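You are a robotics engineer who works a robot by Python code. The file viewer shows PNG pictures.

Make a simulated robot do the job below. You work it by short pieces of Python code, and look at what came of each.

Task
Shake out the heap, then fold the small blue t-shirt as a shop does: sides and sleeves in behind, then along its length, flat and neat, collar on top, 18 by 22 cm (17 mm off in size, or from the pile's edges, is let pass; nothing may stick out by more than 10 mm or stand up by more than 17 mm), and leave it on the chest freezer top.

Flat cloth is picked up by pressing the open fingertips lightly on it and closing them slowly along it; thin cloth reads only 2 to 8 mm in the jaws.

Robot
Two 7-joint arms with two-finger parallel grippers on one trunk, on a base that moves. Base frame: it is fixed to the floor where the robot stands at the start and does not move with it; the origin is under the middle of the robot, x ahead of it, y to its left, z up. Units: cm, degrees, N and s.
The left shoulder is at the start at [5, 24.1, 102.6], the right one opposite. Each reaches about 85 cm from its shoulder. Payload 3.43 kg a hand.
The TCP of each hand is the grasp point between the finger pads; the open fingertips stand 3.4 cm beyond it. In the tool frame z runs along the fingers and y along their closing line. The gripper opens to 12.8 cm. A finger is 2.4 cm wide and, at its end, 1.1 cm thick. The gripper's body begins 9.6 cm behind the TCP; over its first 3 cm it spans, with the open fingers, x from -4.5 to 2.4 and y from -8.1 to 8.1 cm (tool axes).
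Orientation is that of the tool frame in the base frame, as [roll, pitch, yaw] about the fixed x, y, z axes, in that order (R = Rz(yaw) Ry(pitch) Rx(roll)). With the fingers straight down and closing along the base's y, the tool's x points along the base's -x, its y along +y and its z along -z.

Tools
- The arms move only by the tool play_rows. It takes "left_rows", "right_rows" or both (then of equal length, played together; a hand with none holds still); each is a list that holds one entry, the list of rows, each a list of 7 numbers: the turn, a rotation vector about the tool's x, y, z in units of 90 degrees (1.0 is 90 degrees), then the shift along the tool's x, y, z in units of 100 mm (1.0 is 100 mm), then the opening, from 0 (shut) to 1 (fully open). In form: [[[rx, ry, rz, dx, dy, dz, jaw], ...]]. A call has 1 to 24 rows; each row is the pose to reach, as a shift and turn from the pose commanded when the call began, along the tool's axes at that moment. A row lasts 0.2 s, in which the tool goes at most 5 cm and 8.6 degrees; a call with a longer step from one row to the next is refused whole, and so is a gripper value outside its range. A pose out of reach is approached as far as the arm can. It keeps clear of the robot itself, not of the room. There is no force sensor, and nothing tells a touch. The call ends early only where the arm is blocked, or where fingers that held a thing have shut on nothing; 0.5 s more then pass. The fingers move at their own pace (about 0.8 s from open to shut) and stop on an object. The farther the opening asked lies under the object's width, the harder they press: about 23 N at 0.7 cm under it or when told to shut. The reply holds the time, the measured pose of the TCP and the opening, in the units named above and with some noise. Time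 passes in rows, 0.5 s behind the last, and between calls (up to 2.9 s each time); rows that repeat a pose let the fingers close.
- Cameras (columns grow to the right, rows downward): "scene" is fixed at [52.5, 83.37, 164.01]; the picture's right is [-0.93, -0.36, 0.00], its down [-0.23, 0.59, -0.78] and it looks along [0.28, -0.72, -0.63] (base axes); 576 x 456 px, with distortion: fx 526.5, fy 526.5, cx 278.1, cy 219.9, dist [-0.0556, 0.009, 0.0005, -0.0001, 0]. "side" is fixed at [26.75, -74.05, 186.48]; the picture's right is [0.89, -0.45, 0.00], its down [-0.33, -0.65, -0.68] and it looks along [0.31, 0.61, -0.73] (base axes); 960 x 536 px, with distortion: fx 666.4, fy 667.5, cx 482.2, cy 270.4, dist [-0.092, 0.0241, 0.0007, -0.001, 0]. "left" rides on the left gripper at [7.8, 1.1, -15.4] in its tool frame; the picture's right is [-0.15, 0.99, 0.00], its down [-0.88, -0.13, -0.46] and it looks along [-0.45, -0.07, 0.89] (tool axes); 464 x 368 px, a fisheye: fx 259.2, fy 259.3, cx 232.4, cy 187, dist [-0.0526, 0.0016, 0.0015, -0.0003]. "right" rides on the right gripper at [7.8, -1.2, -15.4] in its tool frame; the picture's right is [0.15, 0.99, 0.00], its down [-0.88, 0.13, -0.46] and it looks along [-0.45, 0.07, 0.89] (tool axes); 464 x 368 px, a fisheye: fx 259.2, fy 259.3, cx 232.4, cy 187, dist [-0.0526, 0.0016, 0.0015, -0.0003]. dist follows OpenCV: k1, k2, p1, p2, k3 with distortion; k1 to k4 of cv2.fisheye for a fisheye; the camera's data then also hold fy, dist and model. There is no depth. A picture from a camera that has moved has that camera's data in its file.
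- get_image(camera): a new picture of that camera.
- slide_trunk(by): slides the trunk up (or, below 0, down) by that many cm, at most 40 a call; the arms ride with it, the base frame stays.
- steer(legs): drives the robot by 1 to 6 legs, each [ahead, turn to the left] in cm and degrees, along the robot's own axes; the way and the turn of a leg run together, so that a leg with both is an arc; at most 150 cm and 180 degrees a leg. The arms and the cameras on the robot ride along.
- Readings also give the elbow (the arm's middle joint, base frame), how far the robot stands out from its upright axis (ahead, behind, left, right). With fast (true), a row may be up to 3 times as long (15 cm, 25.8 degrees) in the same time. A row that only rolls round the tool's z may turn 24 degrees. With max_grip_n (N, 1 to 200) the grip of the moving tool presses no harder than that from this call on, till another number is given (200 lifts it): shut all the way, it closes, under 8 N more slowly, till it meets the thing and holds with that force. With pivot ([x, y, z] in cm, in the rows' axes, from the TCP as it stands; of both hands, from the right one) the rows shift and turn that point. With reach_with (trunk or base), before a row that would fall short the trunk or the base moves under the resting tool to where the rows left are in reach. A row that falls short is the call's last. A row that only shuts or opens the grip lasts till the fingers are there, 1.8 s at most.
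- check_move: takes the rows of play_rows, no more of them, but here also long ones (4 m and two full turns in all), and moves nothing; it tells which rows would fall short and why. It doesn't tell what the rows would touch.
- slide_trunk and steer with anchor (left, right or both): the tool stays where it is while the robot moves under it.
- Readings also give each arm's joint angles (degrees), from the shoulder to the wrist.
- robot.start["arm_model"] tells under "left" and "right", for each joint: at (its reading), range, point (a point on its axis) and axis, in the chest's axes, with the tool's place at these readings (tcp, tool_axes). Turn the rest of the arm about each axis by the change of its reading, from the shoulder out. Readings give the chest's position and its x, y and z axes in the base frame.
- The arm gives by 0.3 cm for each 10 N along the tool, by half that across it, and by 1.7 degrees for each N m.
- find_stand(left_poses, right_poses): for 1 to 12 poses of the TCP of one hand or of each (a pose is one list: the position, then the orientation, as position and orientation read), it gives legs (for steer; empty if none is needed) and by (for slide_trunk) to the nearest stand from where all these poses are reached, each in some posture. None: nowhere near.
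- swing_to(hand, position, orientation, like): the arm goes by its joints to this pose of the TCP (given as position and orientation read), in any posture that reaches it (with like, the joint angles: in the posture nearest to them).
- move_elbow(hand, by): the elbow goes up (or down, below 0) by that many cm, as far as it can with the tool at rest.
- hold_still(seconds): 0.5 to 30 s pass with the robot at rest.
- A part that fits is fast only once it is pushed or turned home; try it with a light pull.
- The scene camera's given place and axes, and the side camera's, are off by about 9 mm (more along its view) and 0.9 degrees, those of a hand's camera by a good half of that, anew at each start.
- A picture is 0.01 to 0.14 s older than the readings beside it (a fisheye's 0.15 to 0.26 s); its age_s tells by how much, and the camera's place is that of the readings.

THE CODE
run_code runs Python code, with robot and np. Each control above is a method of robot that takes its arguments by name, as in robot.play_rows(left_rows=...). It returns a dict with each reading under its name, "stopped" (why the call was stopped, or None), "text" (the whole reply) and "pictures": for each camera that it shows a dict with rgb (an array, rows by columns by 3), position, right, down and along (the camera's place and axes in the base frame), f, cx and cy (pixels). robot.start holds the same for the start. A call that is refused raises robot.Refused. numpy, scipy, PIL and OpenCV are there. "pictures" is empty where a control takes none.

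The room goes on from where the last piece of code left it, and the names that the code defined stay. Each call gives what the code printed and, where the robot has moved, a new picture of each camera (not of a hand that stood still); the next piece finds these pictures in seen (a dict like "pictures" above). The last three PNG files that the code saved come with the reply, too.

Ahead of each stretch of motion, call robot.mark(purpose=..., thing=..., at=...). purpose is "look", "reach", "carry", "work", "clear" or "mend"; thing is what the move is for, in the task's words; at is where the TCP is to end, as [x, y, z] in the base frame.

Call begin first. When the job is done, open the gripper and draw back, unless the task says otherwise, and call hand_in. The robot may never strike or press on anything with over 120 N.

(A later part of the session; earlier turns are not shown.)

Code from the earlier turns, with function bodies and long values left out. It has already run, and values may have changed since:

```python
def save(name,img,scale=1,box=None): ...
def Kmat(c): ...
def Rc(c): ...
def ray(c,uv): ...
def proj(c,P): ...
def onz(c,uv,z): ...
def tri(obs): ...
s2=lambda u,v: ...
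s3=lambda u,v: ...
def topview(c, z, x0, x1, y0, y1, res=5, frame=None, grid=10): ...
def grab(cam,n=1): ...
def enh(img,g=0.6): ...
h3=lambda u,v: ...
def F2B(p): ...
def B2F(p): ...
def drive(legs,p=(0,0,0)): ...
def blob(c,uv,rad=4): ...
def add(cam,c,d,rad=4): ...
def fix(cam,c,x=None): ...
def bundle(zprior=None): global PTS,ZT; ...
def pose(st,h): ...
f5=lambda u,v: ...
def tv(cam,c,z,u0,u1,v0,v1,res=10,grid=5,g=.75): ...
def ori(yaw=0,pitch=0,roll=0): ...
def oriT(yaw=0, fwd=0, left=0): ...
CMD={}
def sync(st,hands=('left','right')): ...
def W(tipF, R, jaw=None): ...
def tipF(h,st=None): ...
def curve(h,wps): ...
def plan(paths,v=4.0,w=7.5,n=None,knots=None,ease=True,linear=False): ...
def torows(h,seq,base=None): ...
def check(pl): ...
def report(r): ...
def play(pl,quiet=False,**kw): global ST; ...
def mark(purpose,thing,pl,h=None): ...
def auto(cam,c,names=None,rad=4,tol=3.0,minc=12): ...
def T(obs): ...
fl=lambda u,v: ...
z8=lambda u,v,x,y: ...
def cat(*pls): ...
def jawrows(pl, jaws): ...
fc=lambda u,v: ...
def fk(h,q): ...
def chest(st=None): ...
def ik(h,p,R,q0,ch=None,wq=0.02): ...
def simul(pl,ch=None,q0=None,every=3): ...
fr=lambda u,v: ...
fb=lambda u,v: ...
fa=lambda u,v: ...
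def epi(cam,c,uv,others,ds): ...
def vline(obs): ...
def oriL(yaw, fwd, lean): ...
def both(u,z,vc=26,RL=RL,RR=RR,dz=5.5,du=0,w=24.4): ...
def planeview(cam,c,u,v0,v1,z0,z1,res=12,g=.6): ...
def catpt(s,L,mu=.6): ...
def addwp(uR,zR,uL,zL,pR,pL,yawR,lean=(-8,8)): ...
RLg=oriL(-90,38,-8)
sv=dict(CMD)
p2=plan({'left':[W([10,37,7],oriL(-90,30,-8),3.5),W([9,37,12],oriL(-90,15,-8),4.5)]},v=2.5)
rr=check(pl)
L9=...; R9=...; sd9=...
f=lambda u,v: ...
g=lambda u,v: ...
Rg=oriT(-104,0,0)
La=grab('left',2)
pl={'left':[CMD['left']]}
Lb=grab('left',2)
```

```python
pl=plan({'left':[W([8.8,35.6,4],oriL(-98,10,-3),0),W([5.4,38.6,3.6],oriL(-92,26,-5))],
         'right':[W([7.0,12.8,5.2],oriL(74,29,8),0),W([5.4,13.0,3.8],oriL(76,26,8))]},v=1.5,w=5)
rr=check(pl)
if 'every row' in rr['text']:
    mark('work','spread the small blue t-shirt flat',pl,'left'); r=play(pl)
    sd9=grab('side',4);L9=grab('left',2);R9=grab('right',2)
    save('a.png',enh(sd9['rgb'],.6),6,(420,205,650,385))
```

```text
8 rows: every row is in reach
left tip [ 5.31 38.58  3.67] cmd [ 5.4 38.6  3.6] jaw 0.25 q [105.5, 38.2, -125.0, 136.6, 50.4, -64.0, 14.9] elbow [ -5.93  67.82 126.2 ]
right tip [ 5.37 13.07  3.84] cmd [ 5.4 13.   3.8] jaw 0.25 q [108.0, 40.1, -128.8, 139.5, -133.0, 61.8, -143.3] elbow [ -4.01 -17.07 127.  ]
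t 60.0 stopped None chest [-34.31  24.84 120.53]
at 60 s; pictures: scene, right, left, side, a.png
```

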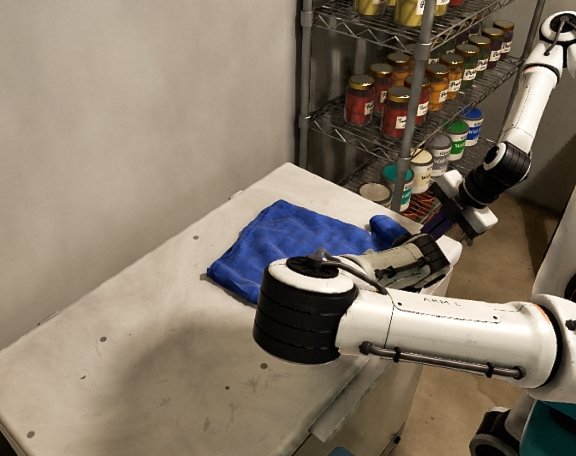

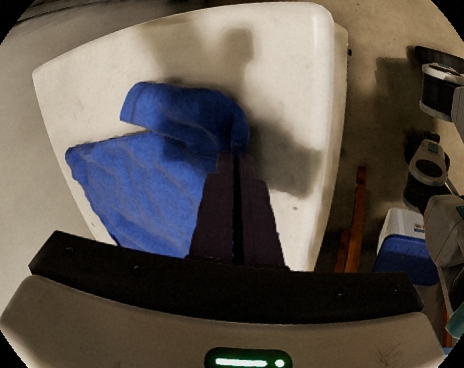

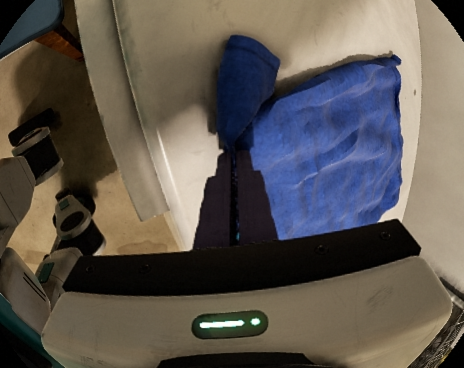

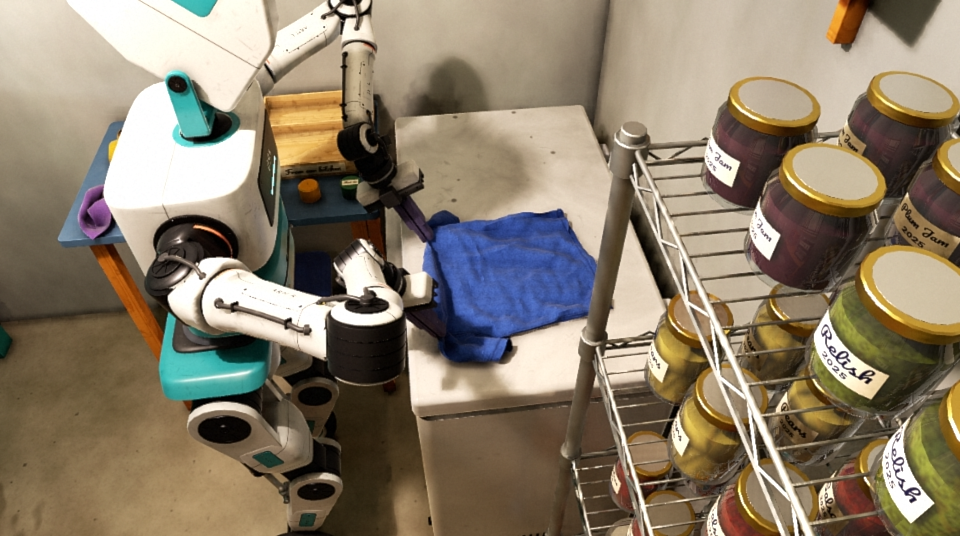

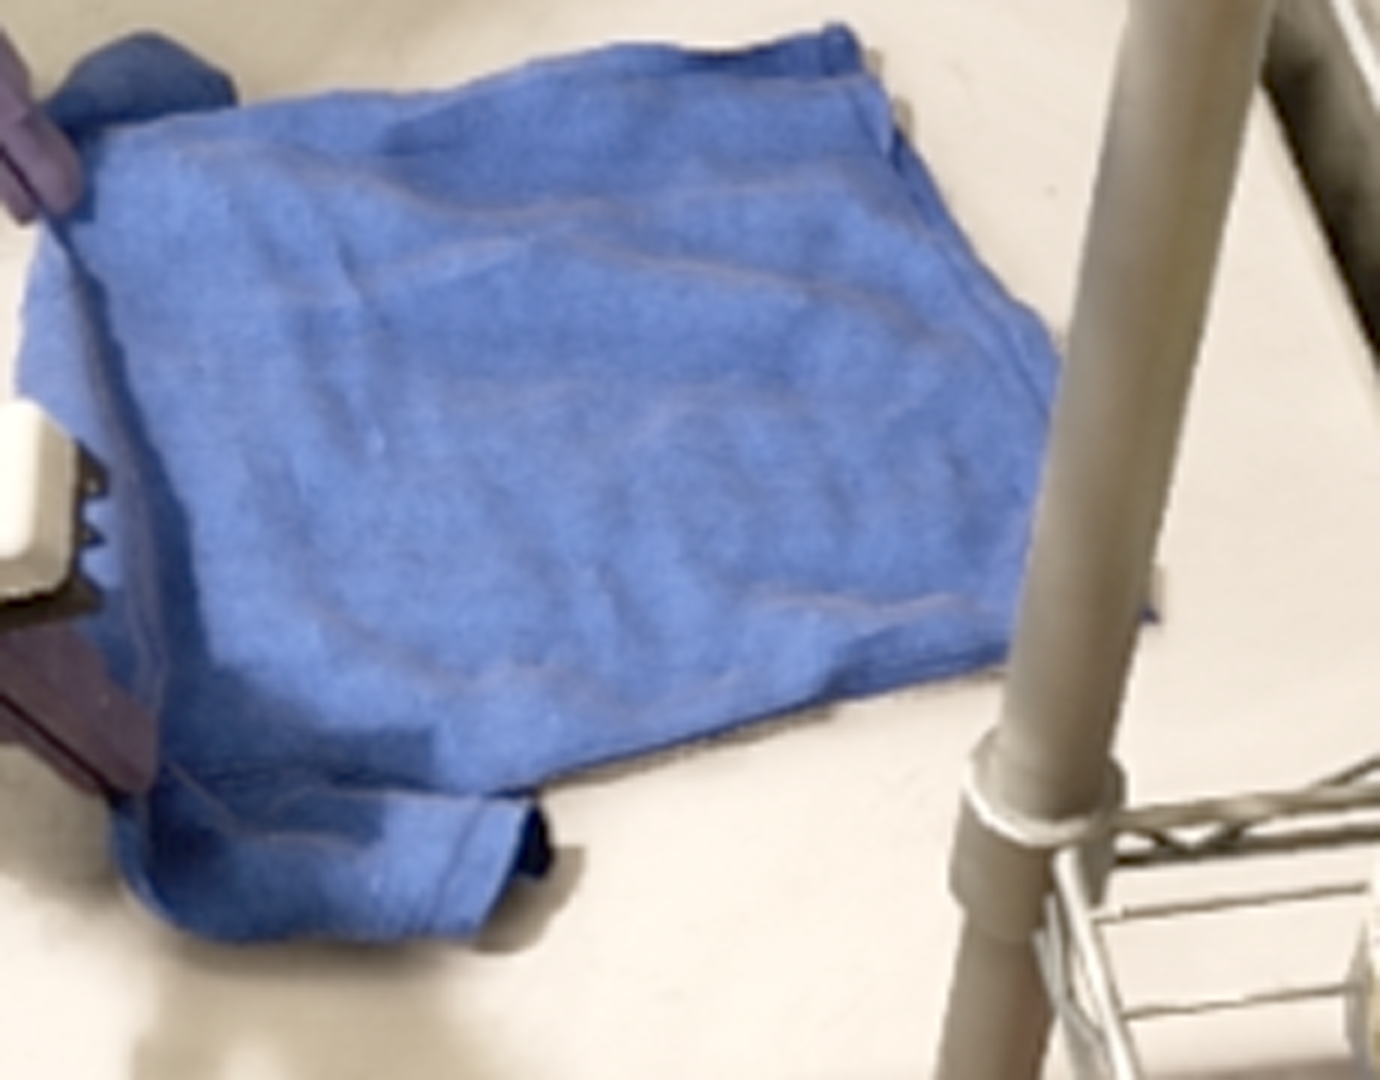

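```python
sc9=grab('scene',4)
ims=[tv(k,c,ZT+.7,-3,45,0,54,13) for k,c in(('scene',sc9),('side',sd9),('left',L9),('right',R9))]
save('c.png',np.vstack([np.hstack(ims[:2]),np.hstack(ims[2:])]))
save('a.png',enh(L9['rgb'],.55),5,(200,25,420,245))
save('b.png',enh(R9['rgb'],.5),5,(55,65,290,265))
```

```text
at 60 s; pictures: c.png, a.png, b.png
```

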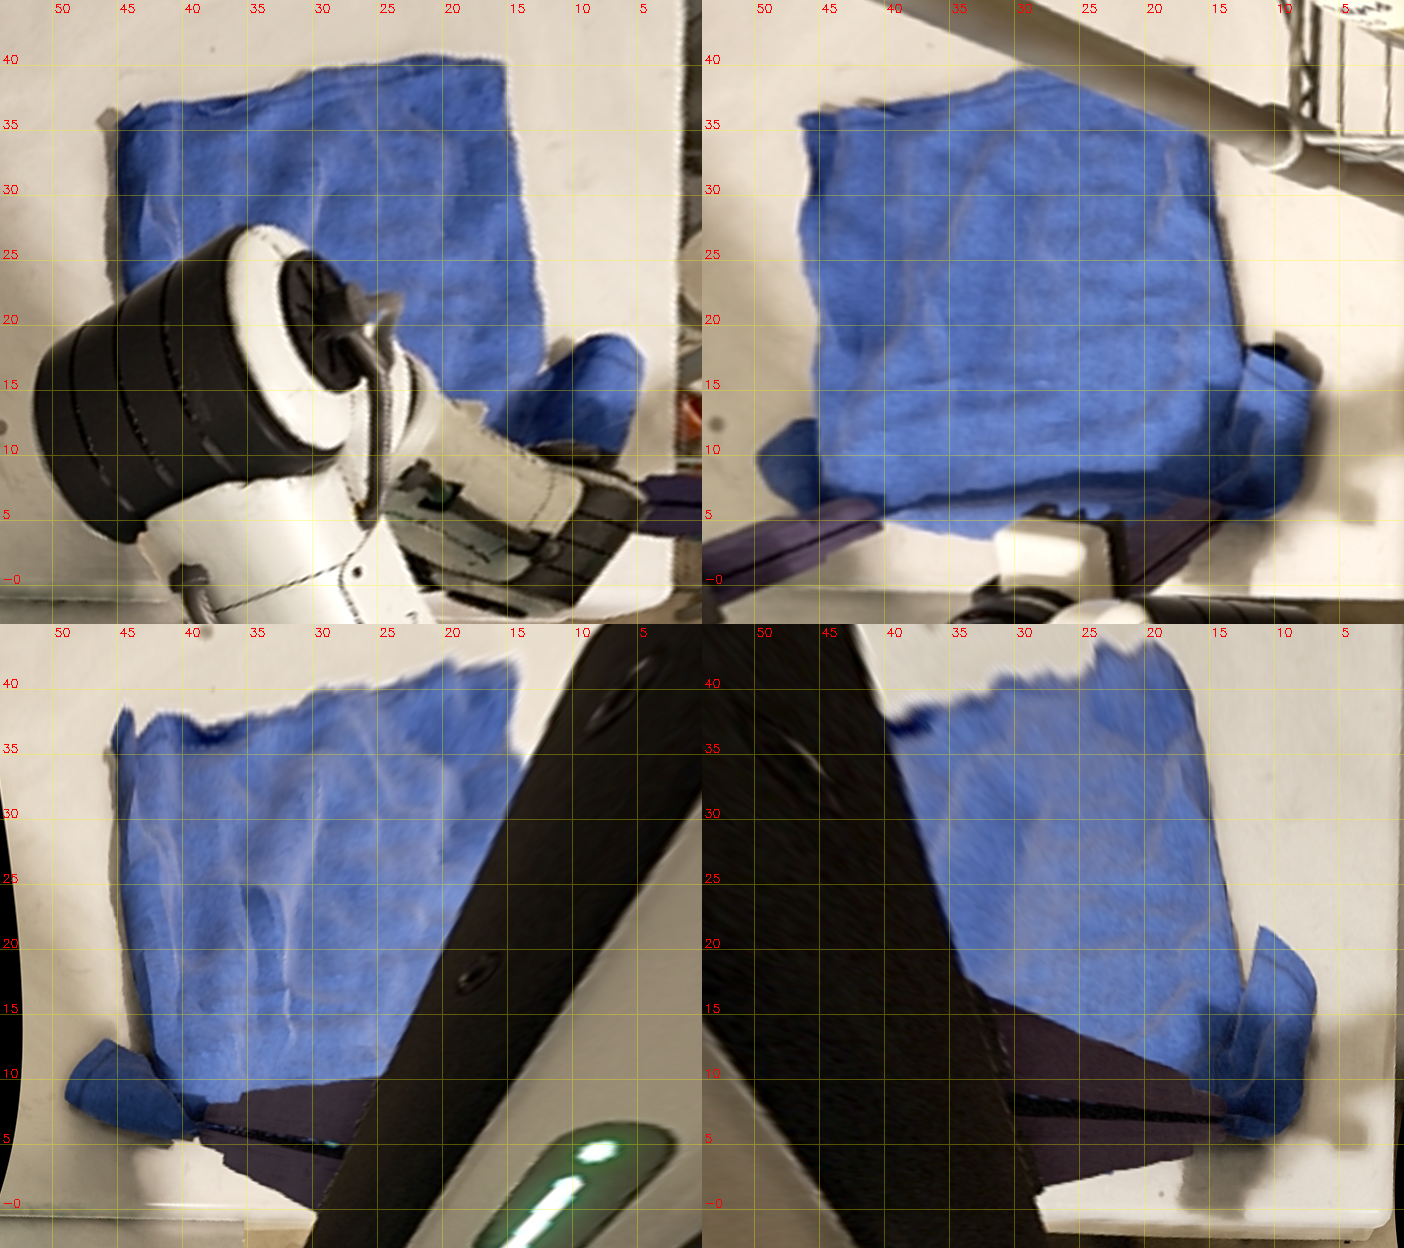

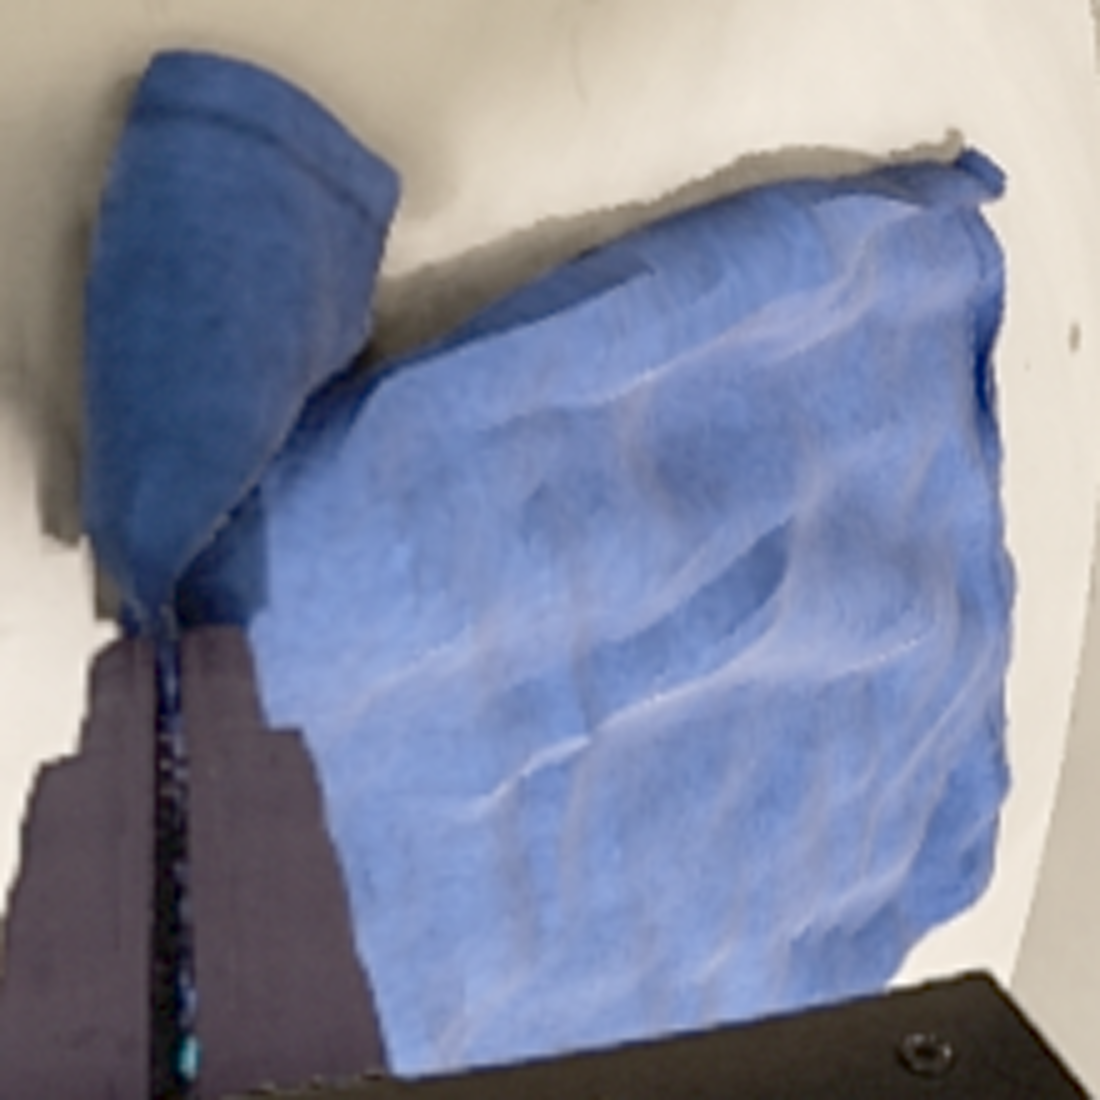

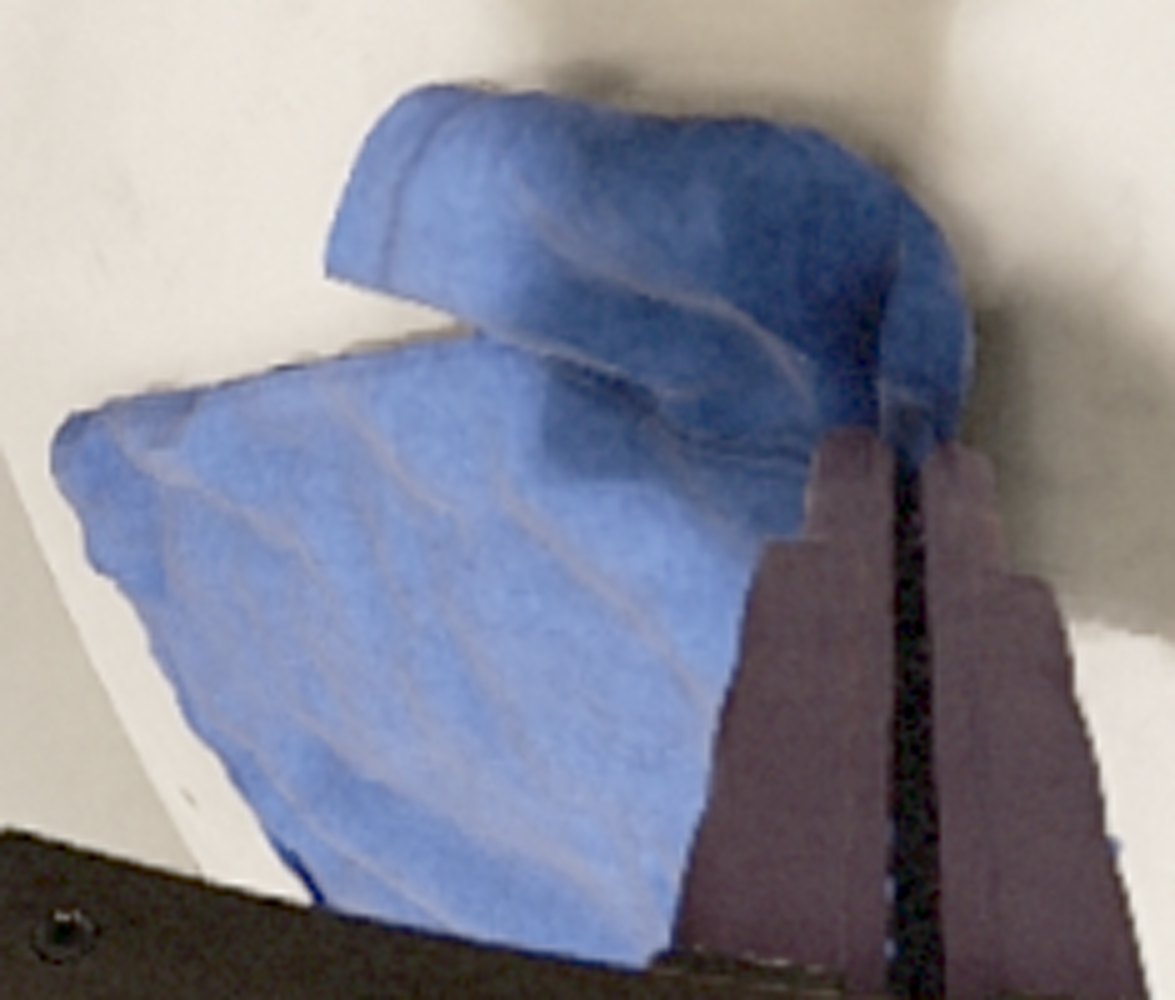

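```python
pl=plan({'left':[W([9.5,37.6,9.5],oriL(-92,8,-5))]},v=2,w=5)
mark('work','spread the small blue t-shirt flat',pl,'left'); r=play(pl)
sd9=grab('side',4);L9=grab('left',3);R9=grab('right',3);sc9=grab('scene',3)
save('a.png',enh(sd9['rgb'],.6),8,(410,180,550,330))
save('b.png',enh(L9['rgb'],.5),5,(140,40,340,260))
save('c.png',enh(R9['rgb'],.5),5,(140,120,340,280))
```

```text
left tip [ 9.42 37.58  9.53] cmd [ 9.5 37.6  9.5] jaw 0.25 q [113.1, 34.8, -116.4, 113.3, 96.4, -63.9, -19.9] elbow [ -6.01  66.21 130.1 ]
right tip [ 5.39 13.09  3.86] cmd [ 5.4 13.   3.8] jaw 0.25 q [107.9, 40.1, -128.8, 139.5, -133.0, 61.8, -143.2] elbow [ -4.01 -17.07 127.  ]
t 62.1 stopped None chest [-34.32  24.85 120.56]
at 63 s; pictures: scene, left, side, a.png, b.png, c.png
```

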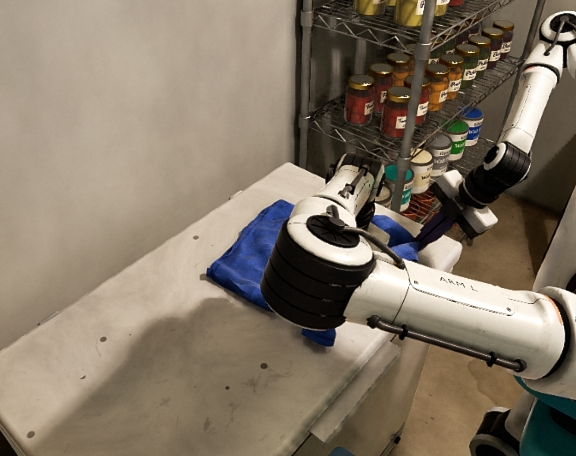

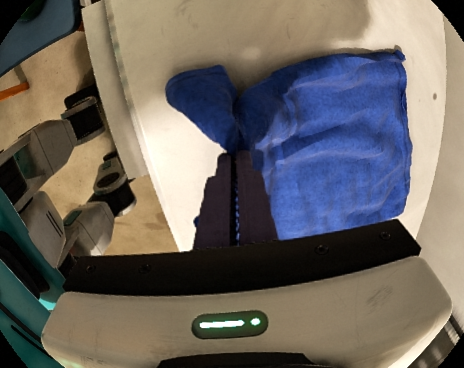

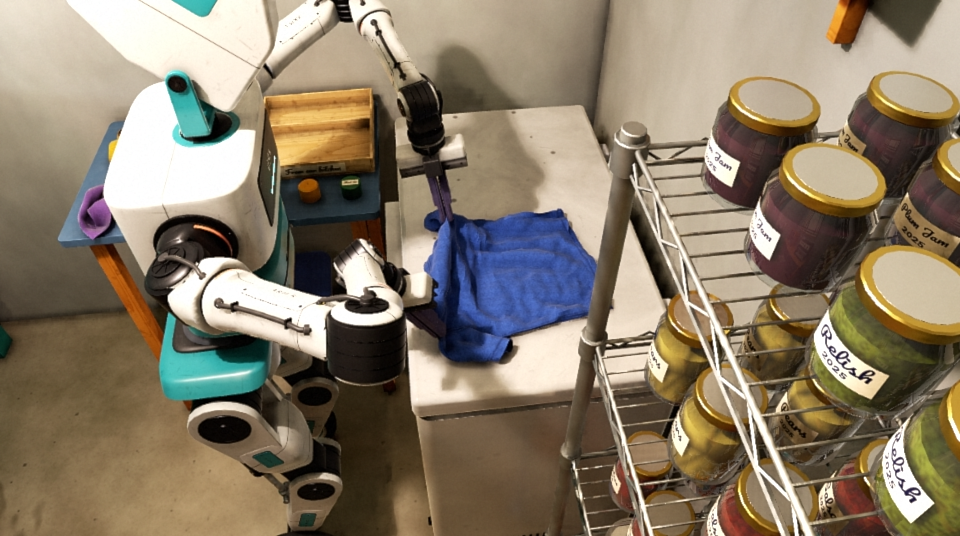

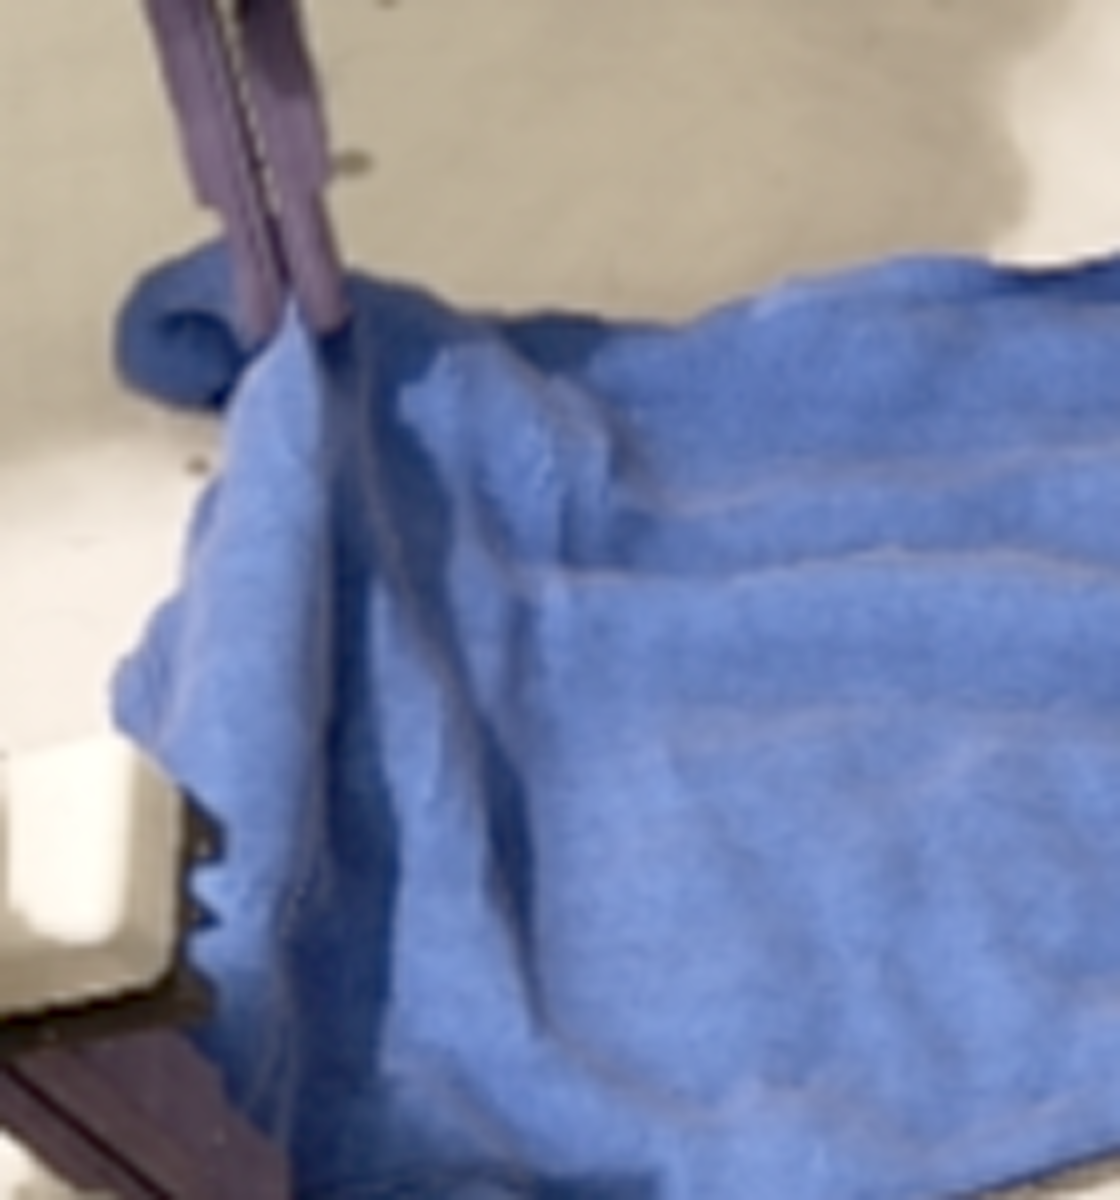

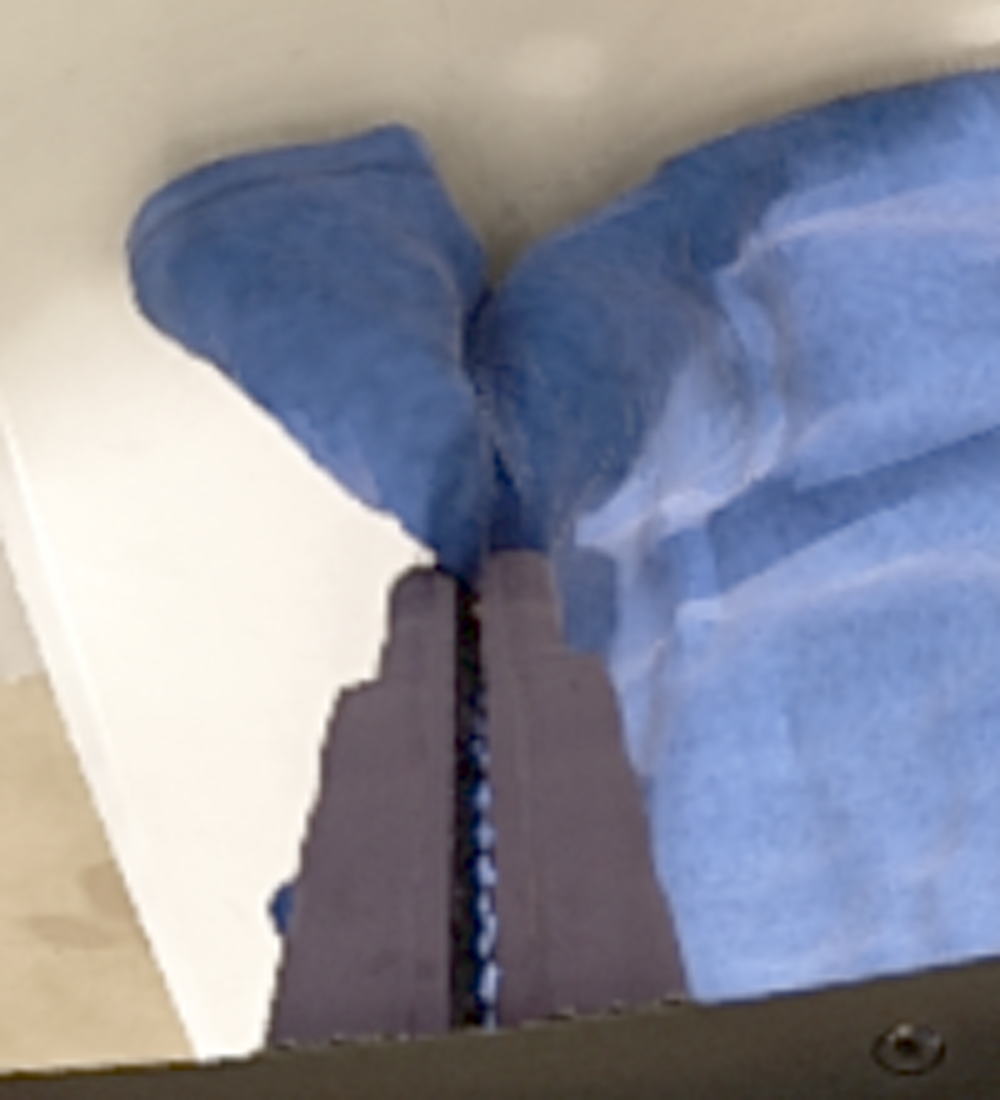

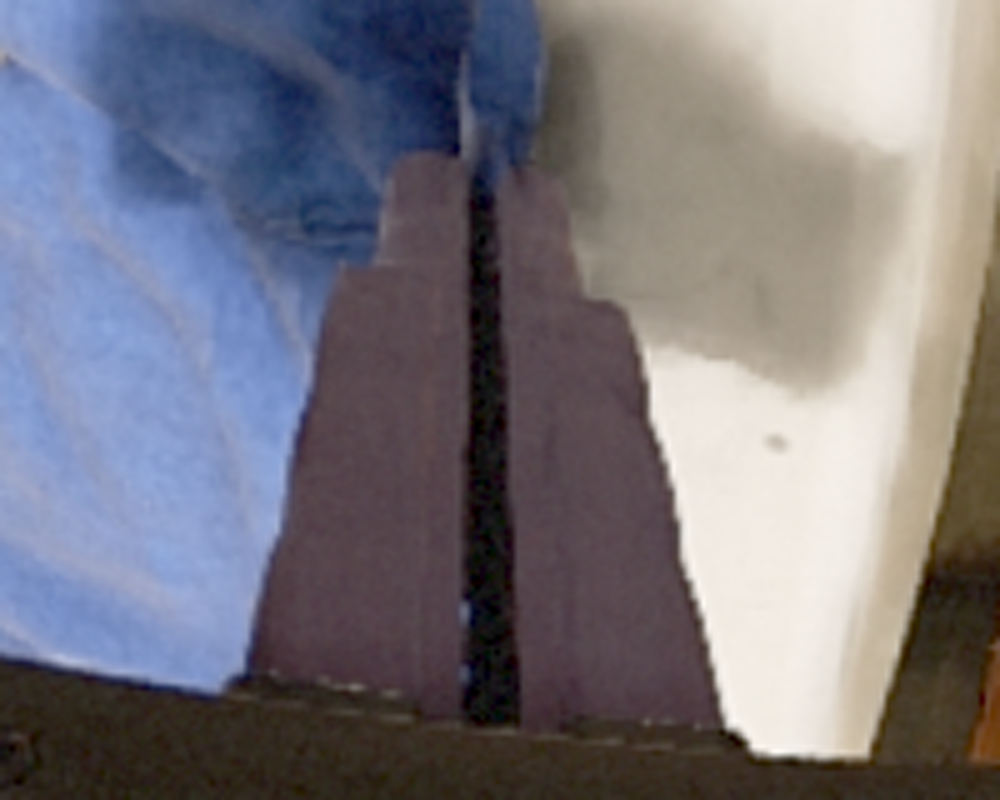

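```python
def chain(*steps):
    # steps: callables giving a plan from the current CMD; joined into one plan
    sv=dict(CMD); out=[]
    for s in steps:
        p=s(); out.append(p)
        for h in p: CMD[h]=p[h][-1]
    CMD.update(sv); hands=sorted({h for p in out for h in p}); res={h:[] for h in hands}; last=dict(sv)
    for p in out:
        n=len(next(iter(p.values())))
        for h in hands:
            res[h]+=p[h] if h in p else [last[h]]*n
            last[h]=res[h][-1]
    return res
def jw(d):
    n=max(len(v) for v in d.values())
    return {h:[(CMD[h][0],CMD[h][1],v[min(i,len(v)-1)]/12.8) for i in range(n)] for h,v in d.items()}
pl=chain(lambda:plan({'left':[W([7.0,38,6.3],oriL(-92,-25,-5)),W([9.3,37.8,1.9],oriL(-92,-35,-5))]},v=3,w=6),
         lambda:jw({'left':[3,3]}),
         lambda:plan({'left':[W([11,38,6],oriL(-92,-25,-5),3.4),W([7,38.5,11],oriL(-96,0,-5),3.6)]},v=3,w=7))
rr=check(pl)
if 'every row' in rr['text']:
    mark('work','spread the small blue t-shirt flat',pl,'left'); r=play(pl)
    sd9=grab('side',4);L9=grab('left',3)
    save('a.png',enh(sd9['rgb'],.6),8,(410,190,550,330))
    save('b.png',enh(L9['rgb'],.5),5,(160,30,340,260))
```

```text
18 rows: every row is in reach
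left tip [ 6.89 38.48 11.02] cmd [ 7.  38.5 11. ] jaw 3.69 q [113.8, 36.1, -114.7, 110.8, 106.8, -69.6, -30.1] elbow [ -6.49  66.67 130.4 ]
right tip [ 5.4  13.07  3.86] cmd [ 5.4 13.   3.8] jaw 0.25 q [108.0, 40.0, -129.0, 139.5, -133.1, 61.7, -143.1] elbow [ -3.92 -17.04 127.  ]
t 67.4 stopped None chest [-34.31  24.85 120.6 ]
at 67 s; pictures: scene, left, side, a.png, b.png
```

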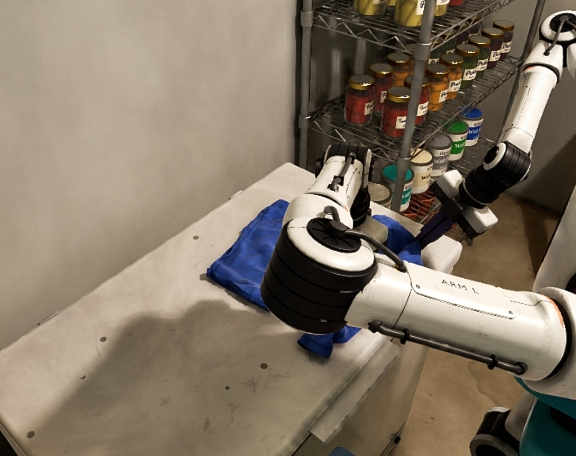

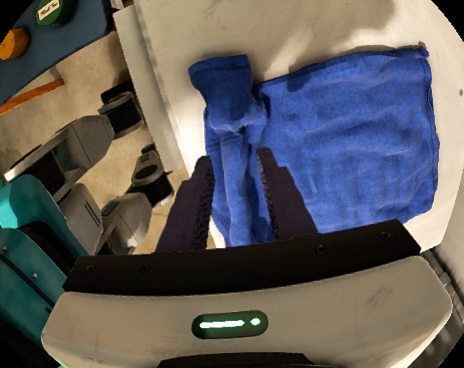

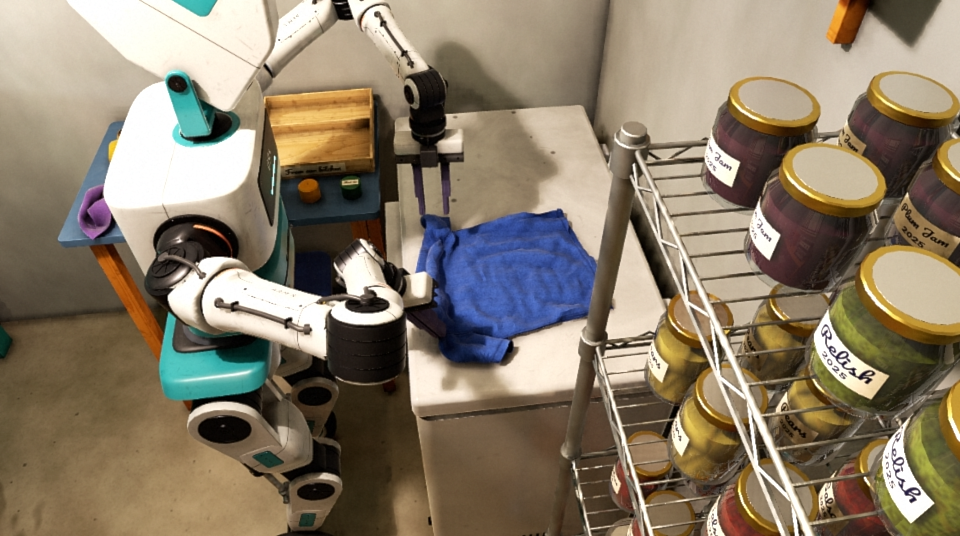

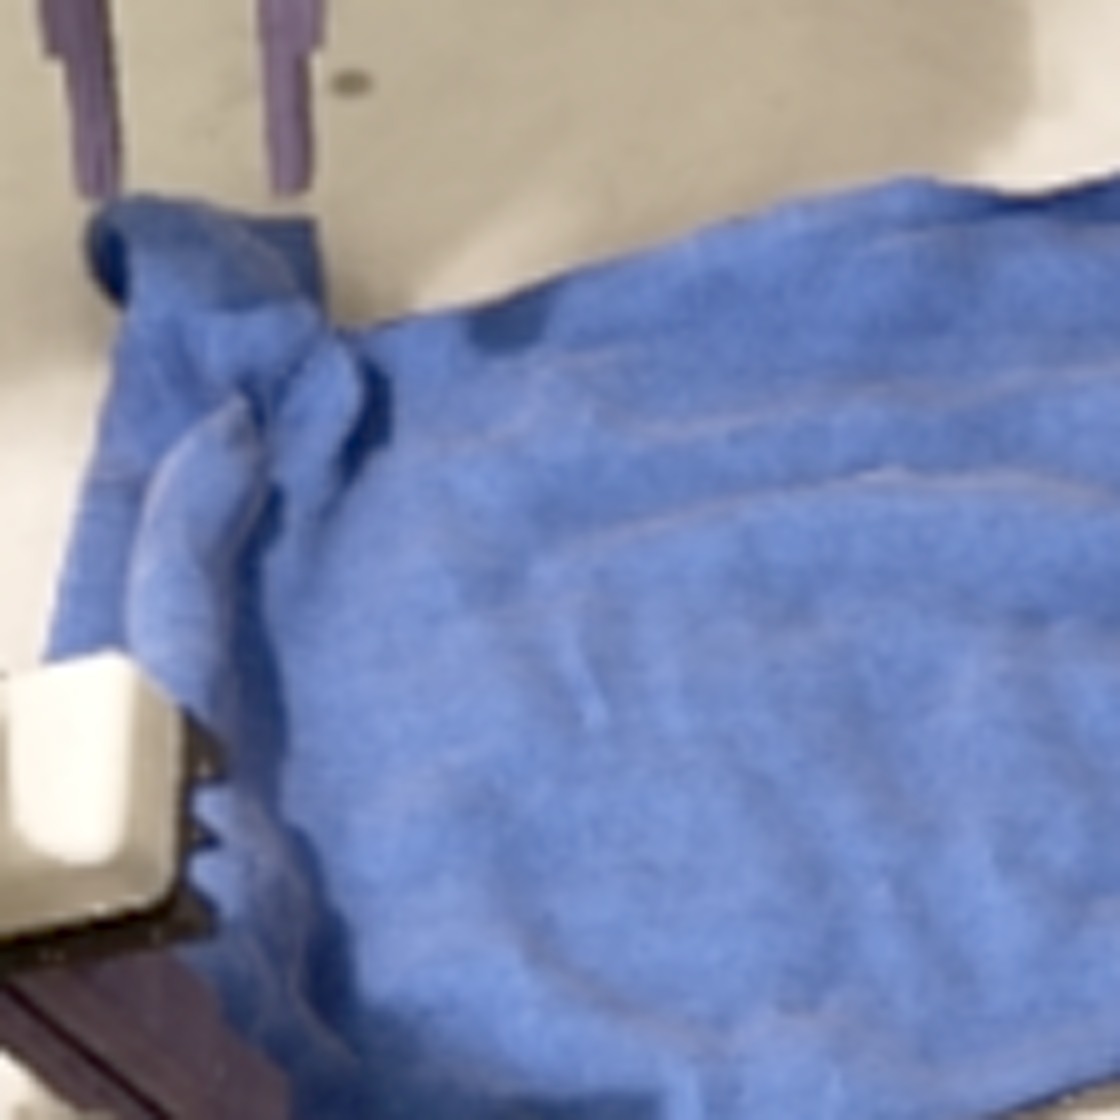

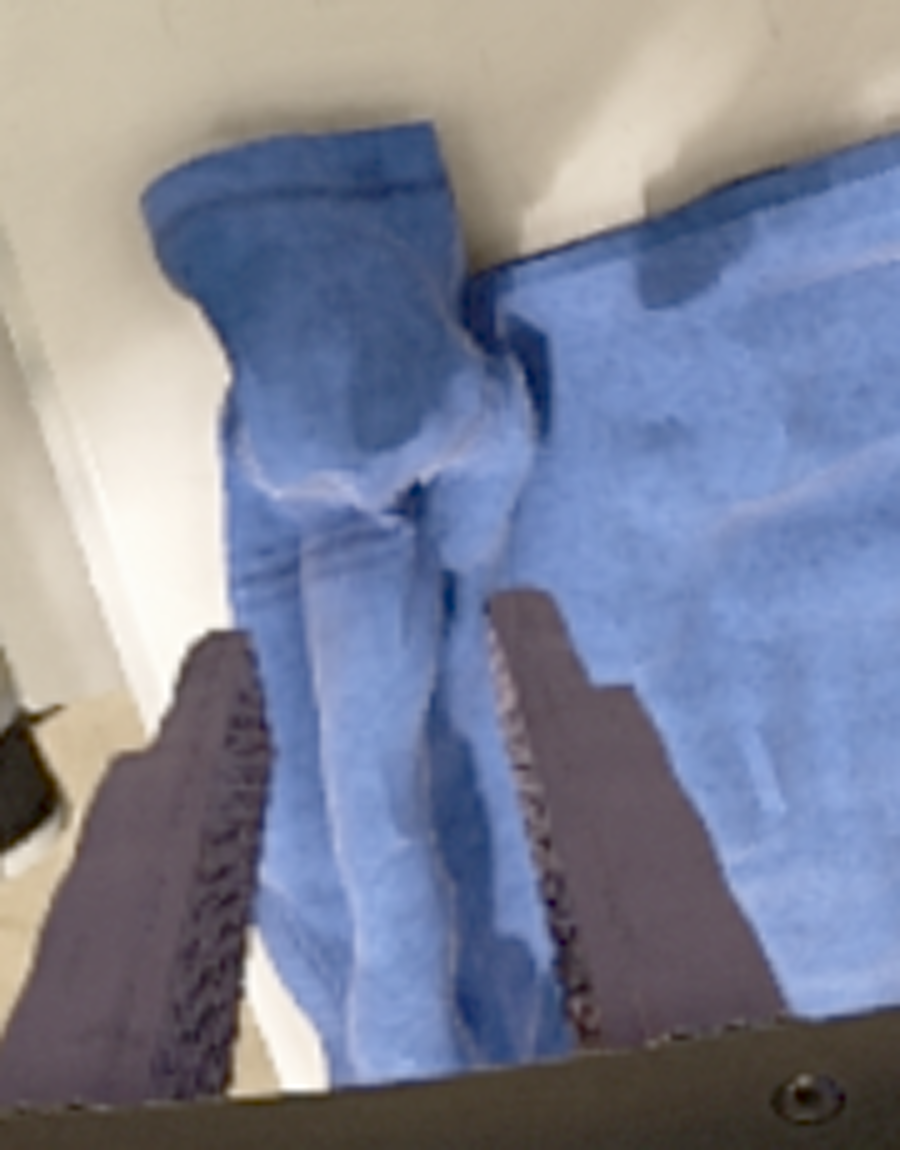

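```python
save('a.png',np.hstack([tv('left',L9,ZT+.5,-3,20,18,52,22,grid=2,g=.55),tv('side',sd9,ZT+.5,-3,20,18,52,22,grid=2,g=.6)]))
f=lambda u,v:((u+.5)/5-.5+160,(v+.5)/5-.5+30)
g=lambda u,v:((u+.5)/8-.5+410,(v+.5)/8-.5+190)
print('seam at edge',*T([('left',L9,f(232,585)),('side',sd9,g(82,485))]))
print('cuff near',*T([('left',L9,f(141,200)),('side',sd9,g(88,240))]))
print('cuff far',*T([('left',L9,f(431,123)),('side',sd9,g(312,218))]))
print('ridge',*T([('left',L9,f(405,520)),('side',sd9,g(245,400))]))
print('hem corner',*T([('left',L9,(420,44)),('side',sd9,(559,209))]))
```

```text
seam at edge [ 3.3  37.    1.47] [0.11, 0.11]
cuff near [ 4.11 46.44  1.58] [0.2, 0.2]
cuff far [10.46 46.45  1.49] [0.1, 0.1]
ridge [ 7.77 38.06  2.93] [0.16, 0.16]
hem corner [35.41 45.84  0.87] [0.28, 0.28]
at 67 s; pictures: a.png
```

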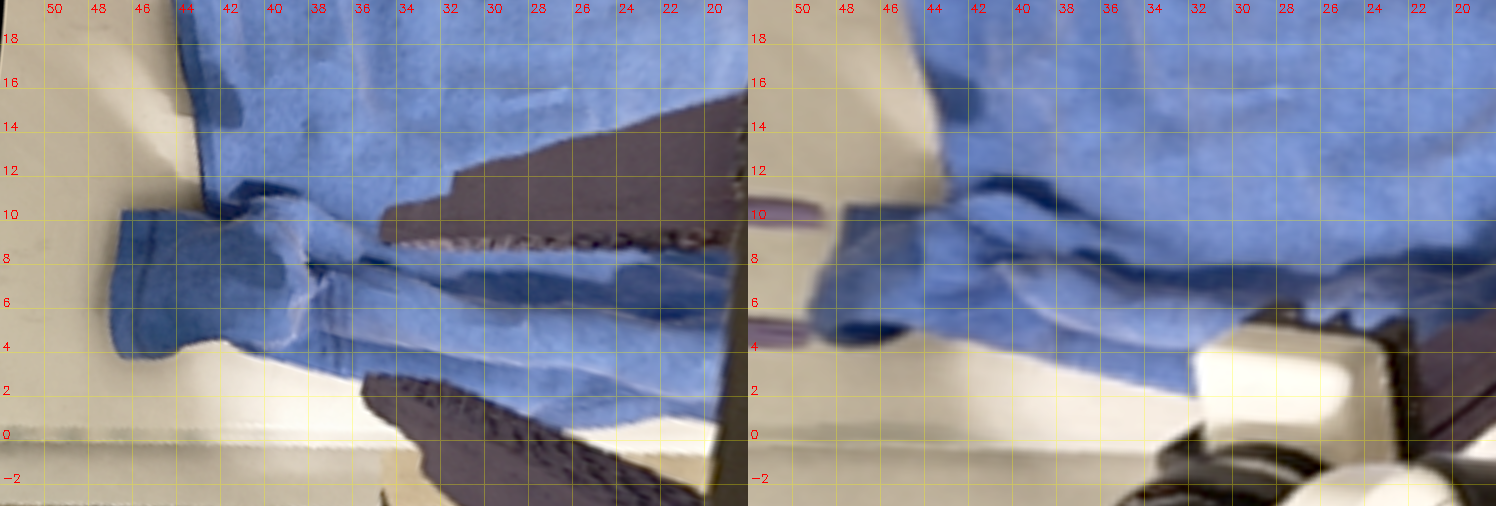

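```python
Rg=oriT(-104,4,0)
pl=chain(lambda:plan({'left':[W([2.5,34.8,4.5],Rg,3.1),W([2.55,34.2,0.45],Rg,3.1)]},v=2.4),lambda:jw({'left':[3.1,2.4,1.8,1.2,0,0]}))
mark('reach','small blue t-shirt (left shoulder seam)',pl)
r=play(pl)
Lb=grab('left',2)
save('a.png',enh(Lb['rgb'],.5)[20:270,130:380],4)
```

```text
left tip [ 2.43 34.19  0.55] cmd [ 2.55 34.2   0.45] jaw 0.29 q [104.8, 22.4, -122.2, 117.6, 85.8, -60.3, -12.5] elbow [ -1.85  60.35 127.1 ]
right tip [ 5.39 13.06  3.85] cmd [ 5.4 13.   3.8] jaw 0.25 q [108.0, 40.0, -129.0, 139.4, -133.1, 61.7, -143.1] elbow [ -3.92 -17.04 127.  ]
t 75.8 stopped None chest [-34.32  24.85 120.6 ]
at 76 s; pictures: scene, left, side, a.png
```

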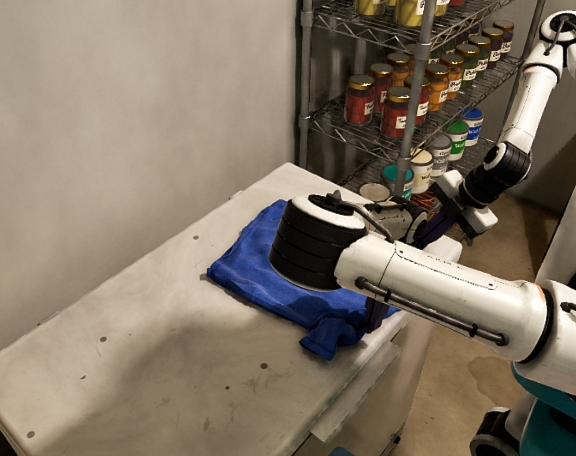

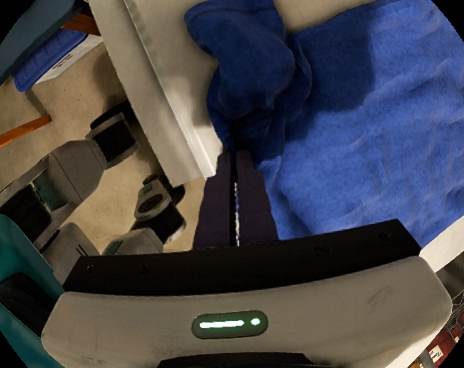

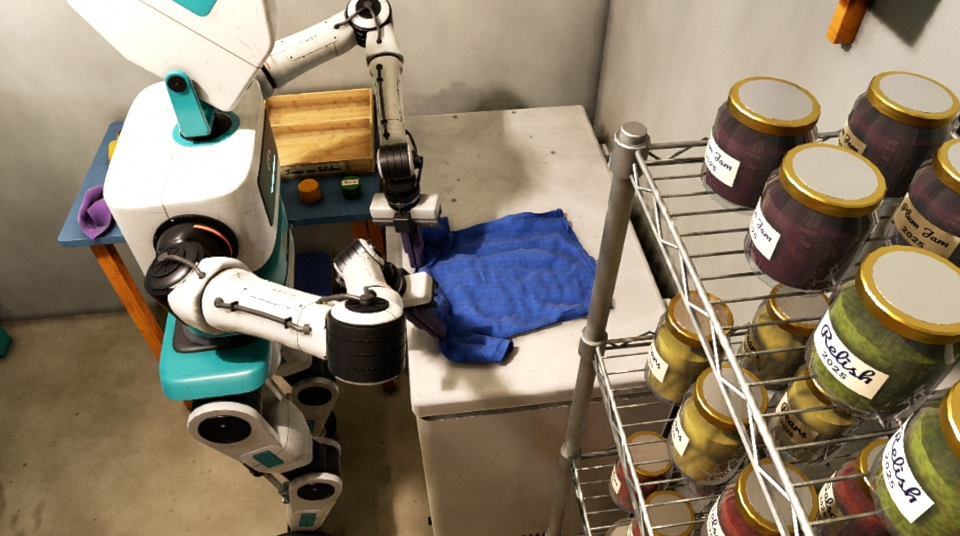

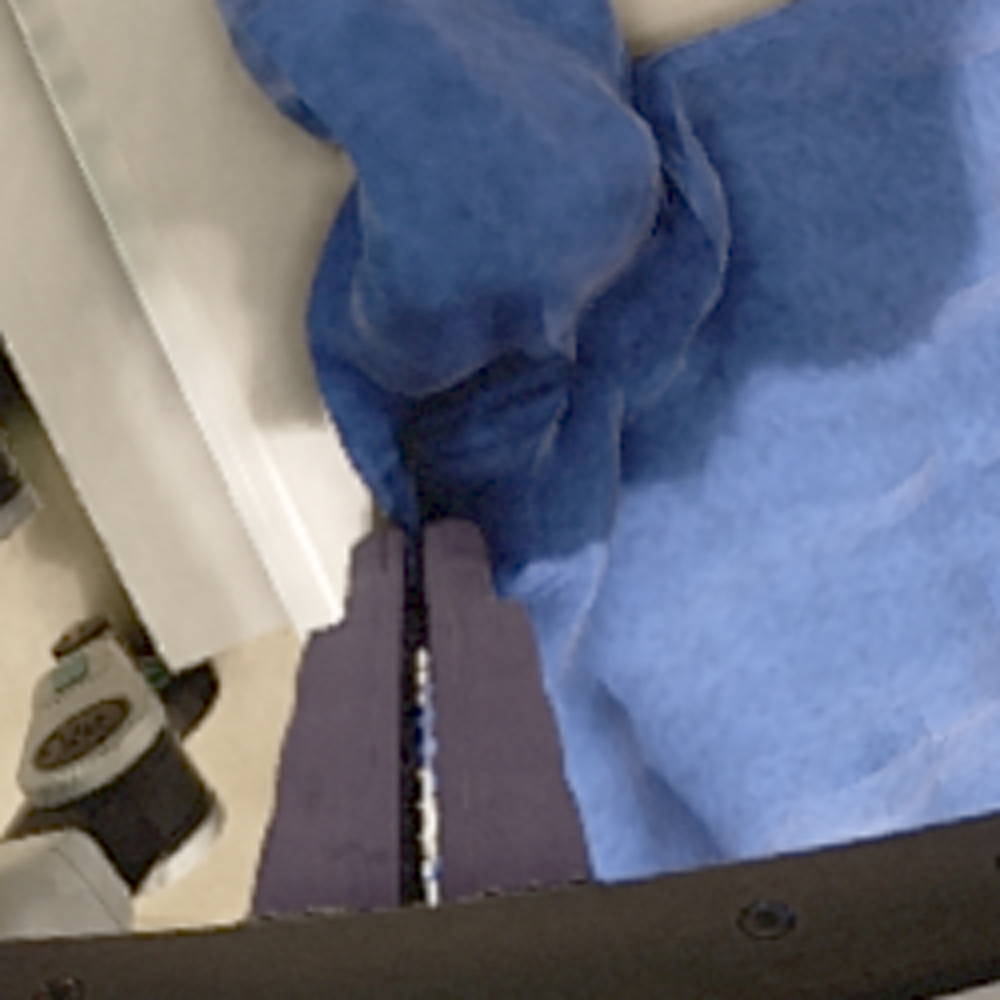

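```python
vc=26;w=23.0
def two(u,z,pL,pR,yR,w=w,vc=vc,lean=(-5,5)):
    return W([u,vc+w/2,z],oriL(-90,pL,lean[0]),0),W([u,vc-w/2,z],oriL(yR,pR,lean[1]),0)
def plan2(ws,**k): return plan({'left':[a for a,b in ws],'right':[b for a,b in ws]},**k)
ws=[(W([6.5,36.3,9],oriL(-96,14,-3),0),W([8,13.6,10],oriL(74,27,6),0)),two(18,26,38,42,68),two(33,46,60,64,64)]
pl=plan2(ws,v=4); rr=check(pl)
if 'every row' in rr['text']:
    mark('work','shake out the small blue t-shirt',pl,'left'); r=play(pl)
    seq=[(34,39),(34,39),(33,48),(33,48),(34,39),(34,39),(33.5,44),(33.5,44)]
    pl=plan2([two(u,z,60,64,64) for u,z in seq],knots=np.arange(1,len(seq)+1),linear=True); rr=check(pl)
    if 'every row' in rr['text']: r=play(pl,fast=True)
```

```text
15 rows: every row is in reach
left tip [32.98 37.46 46.05] cmd [33.  37.5 46. ] jaw 0.29 q [133.3, 27.6, -108.0, 86.3, 79.0, -58.1, -28.4] elbow [ -9.46  62.46 139.6 ]
right tip [32.97 14.49 46.16] cmd [33.  14.5 46. ] jaw 0.25 q [136.4, 30.2, -111.9, 93.3, -108.2, 58.1, -172.7] elbow [ -8.37 -12.45 140.1 ]
t 79.5 stopped None chest [-34.31  24.84 120.56]
8 rows: every row is in reach
left tip [33.43 37.47 44.01] cmd [33.5 37.5 44. ] jaw 0.29 q [131.7, 28.1, -108.8, 88.0, 76.2, -56.9, -25.9] elbow [ -9.03  62.72 138.9 ]
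right tip [33.5  14.54 44.05] cmd [33.5 14.5 44. ] jaw 0.25 q [145.2, 24.9, -128.2, 94.7, -103.7, 46.5, -165.8] elbow [-10.68 -10.07 143.5 ]
t 82.8 stopped None chest [-34.26  24.86 120.54]
at 83 s; pictures: scene, right, left, side
```

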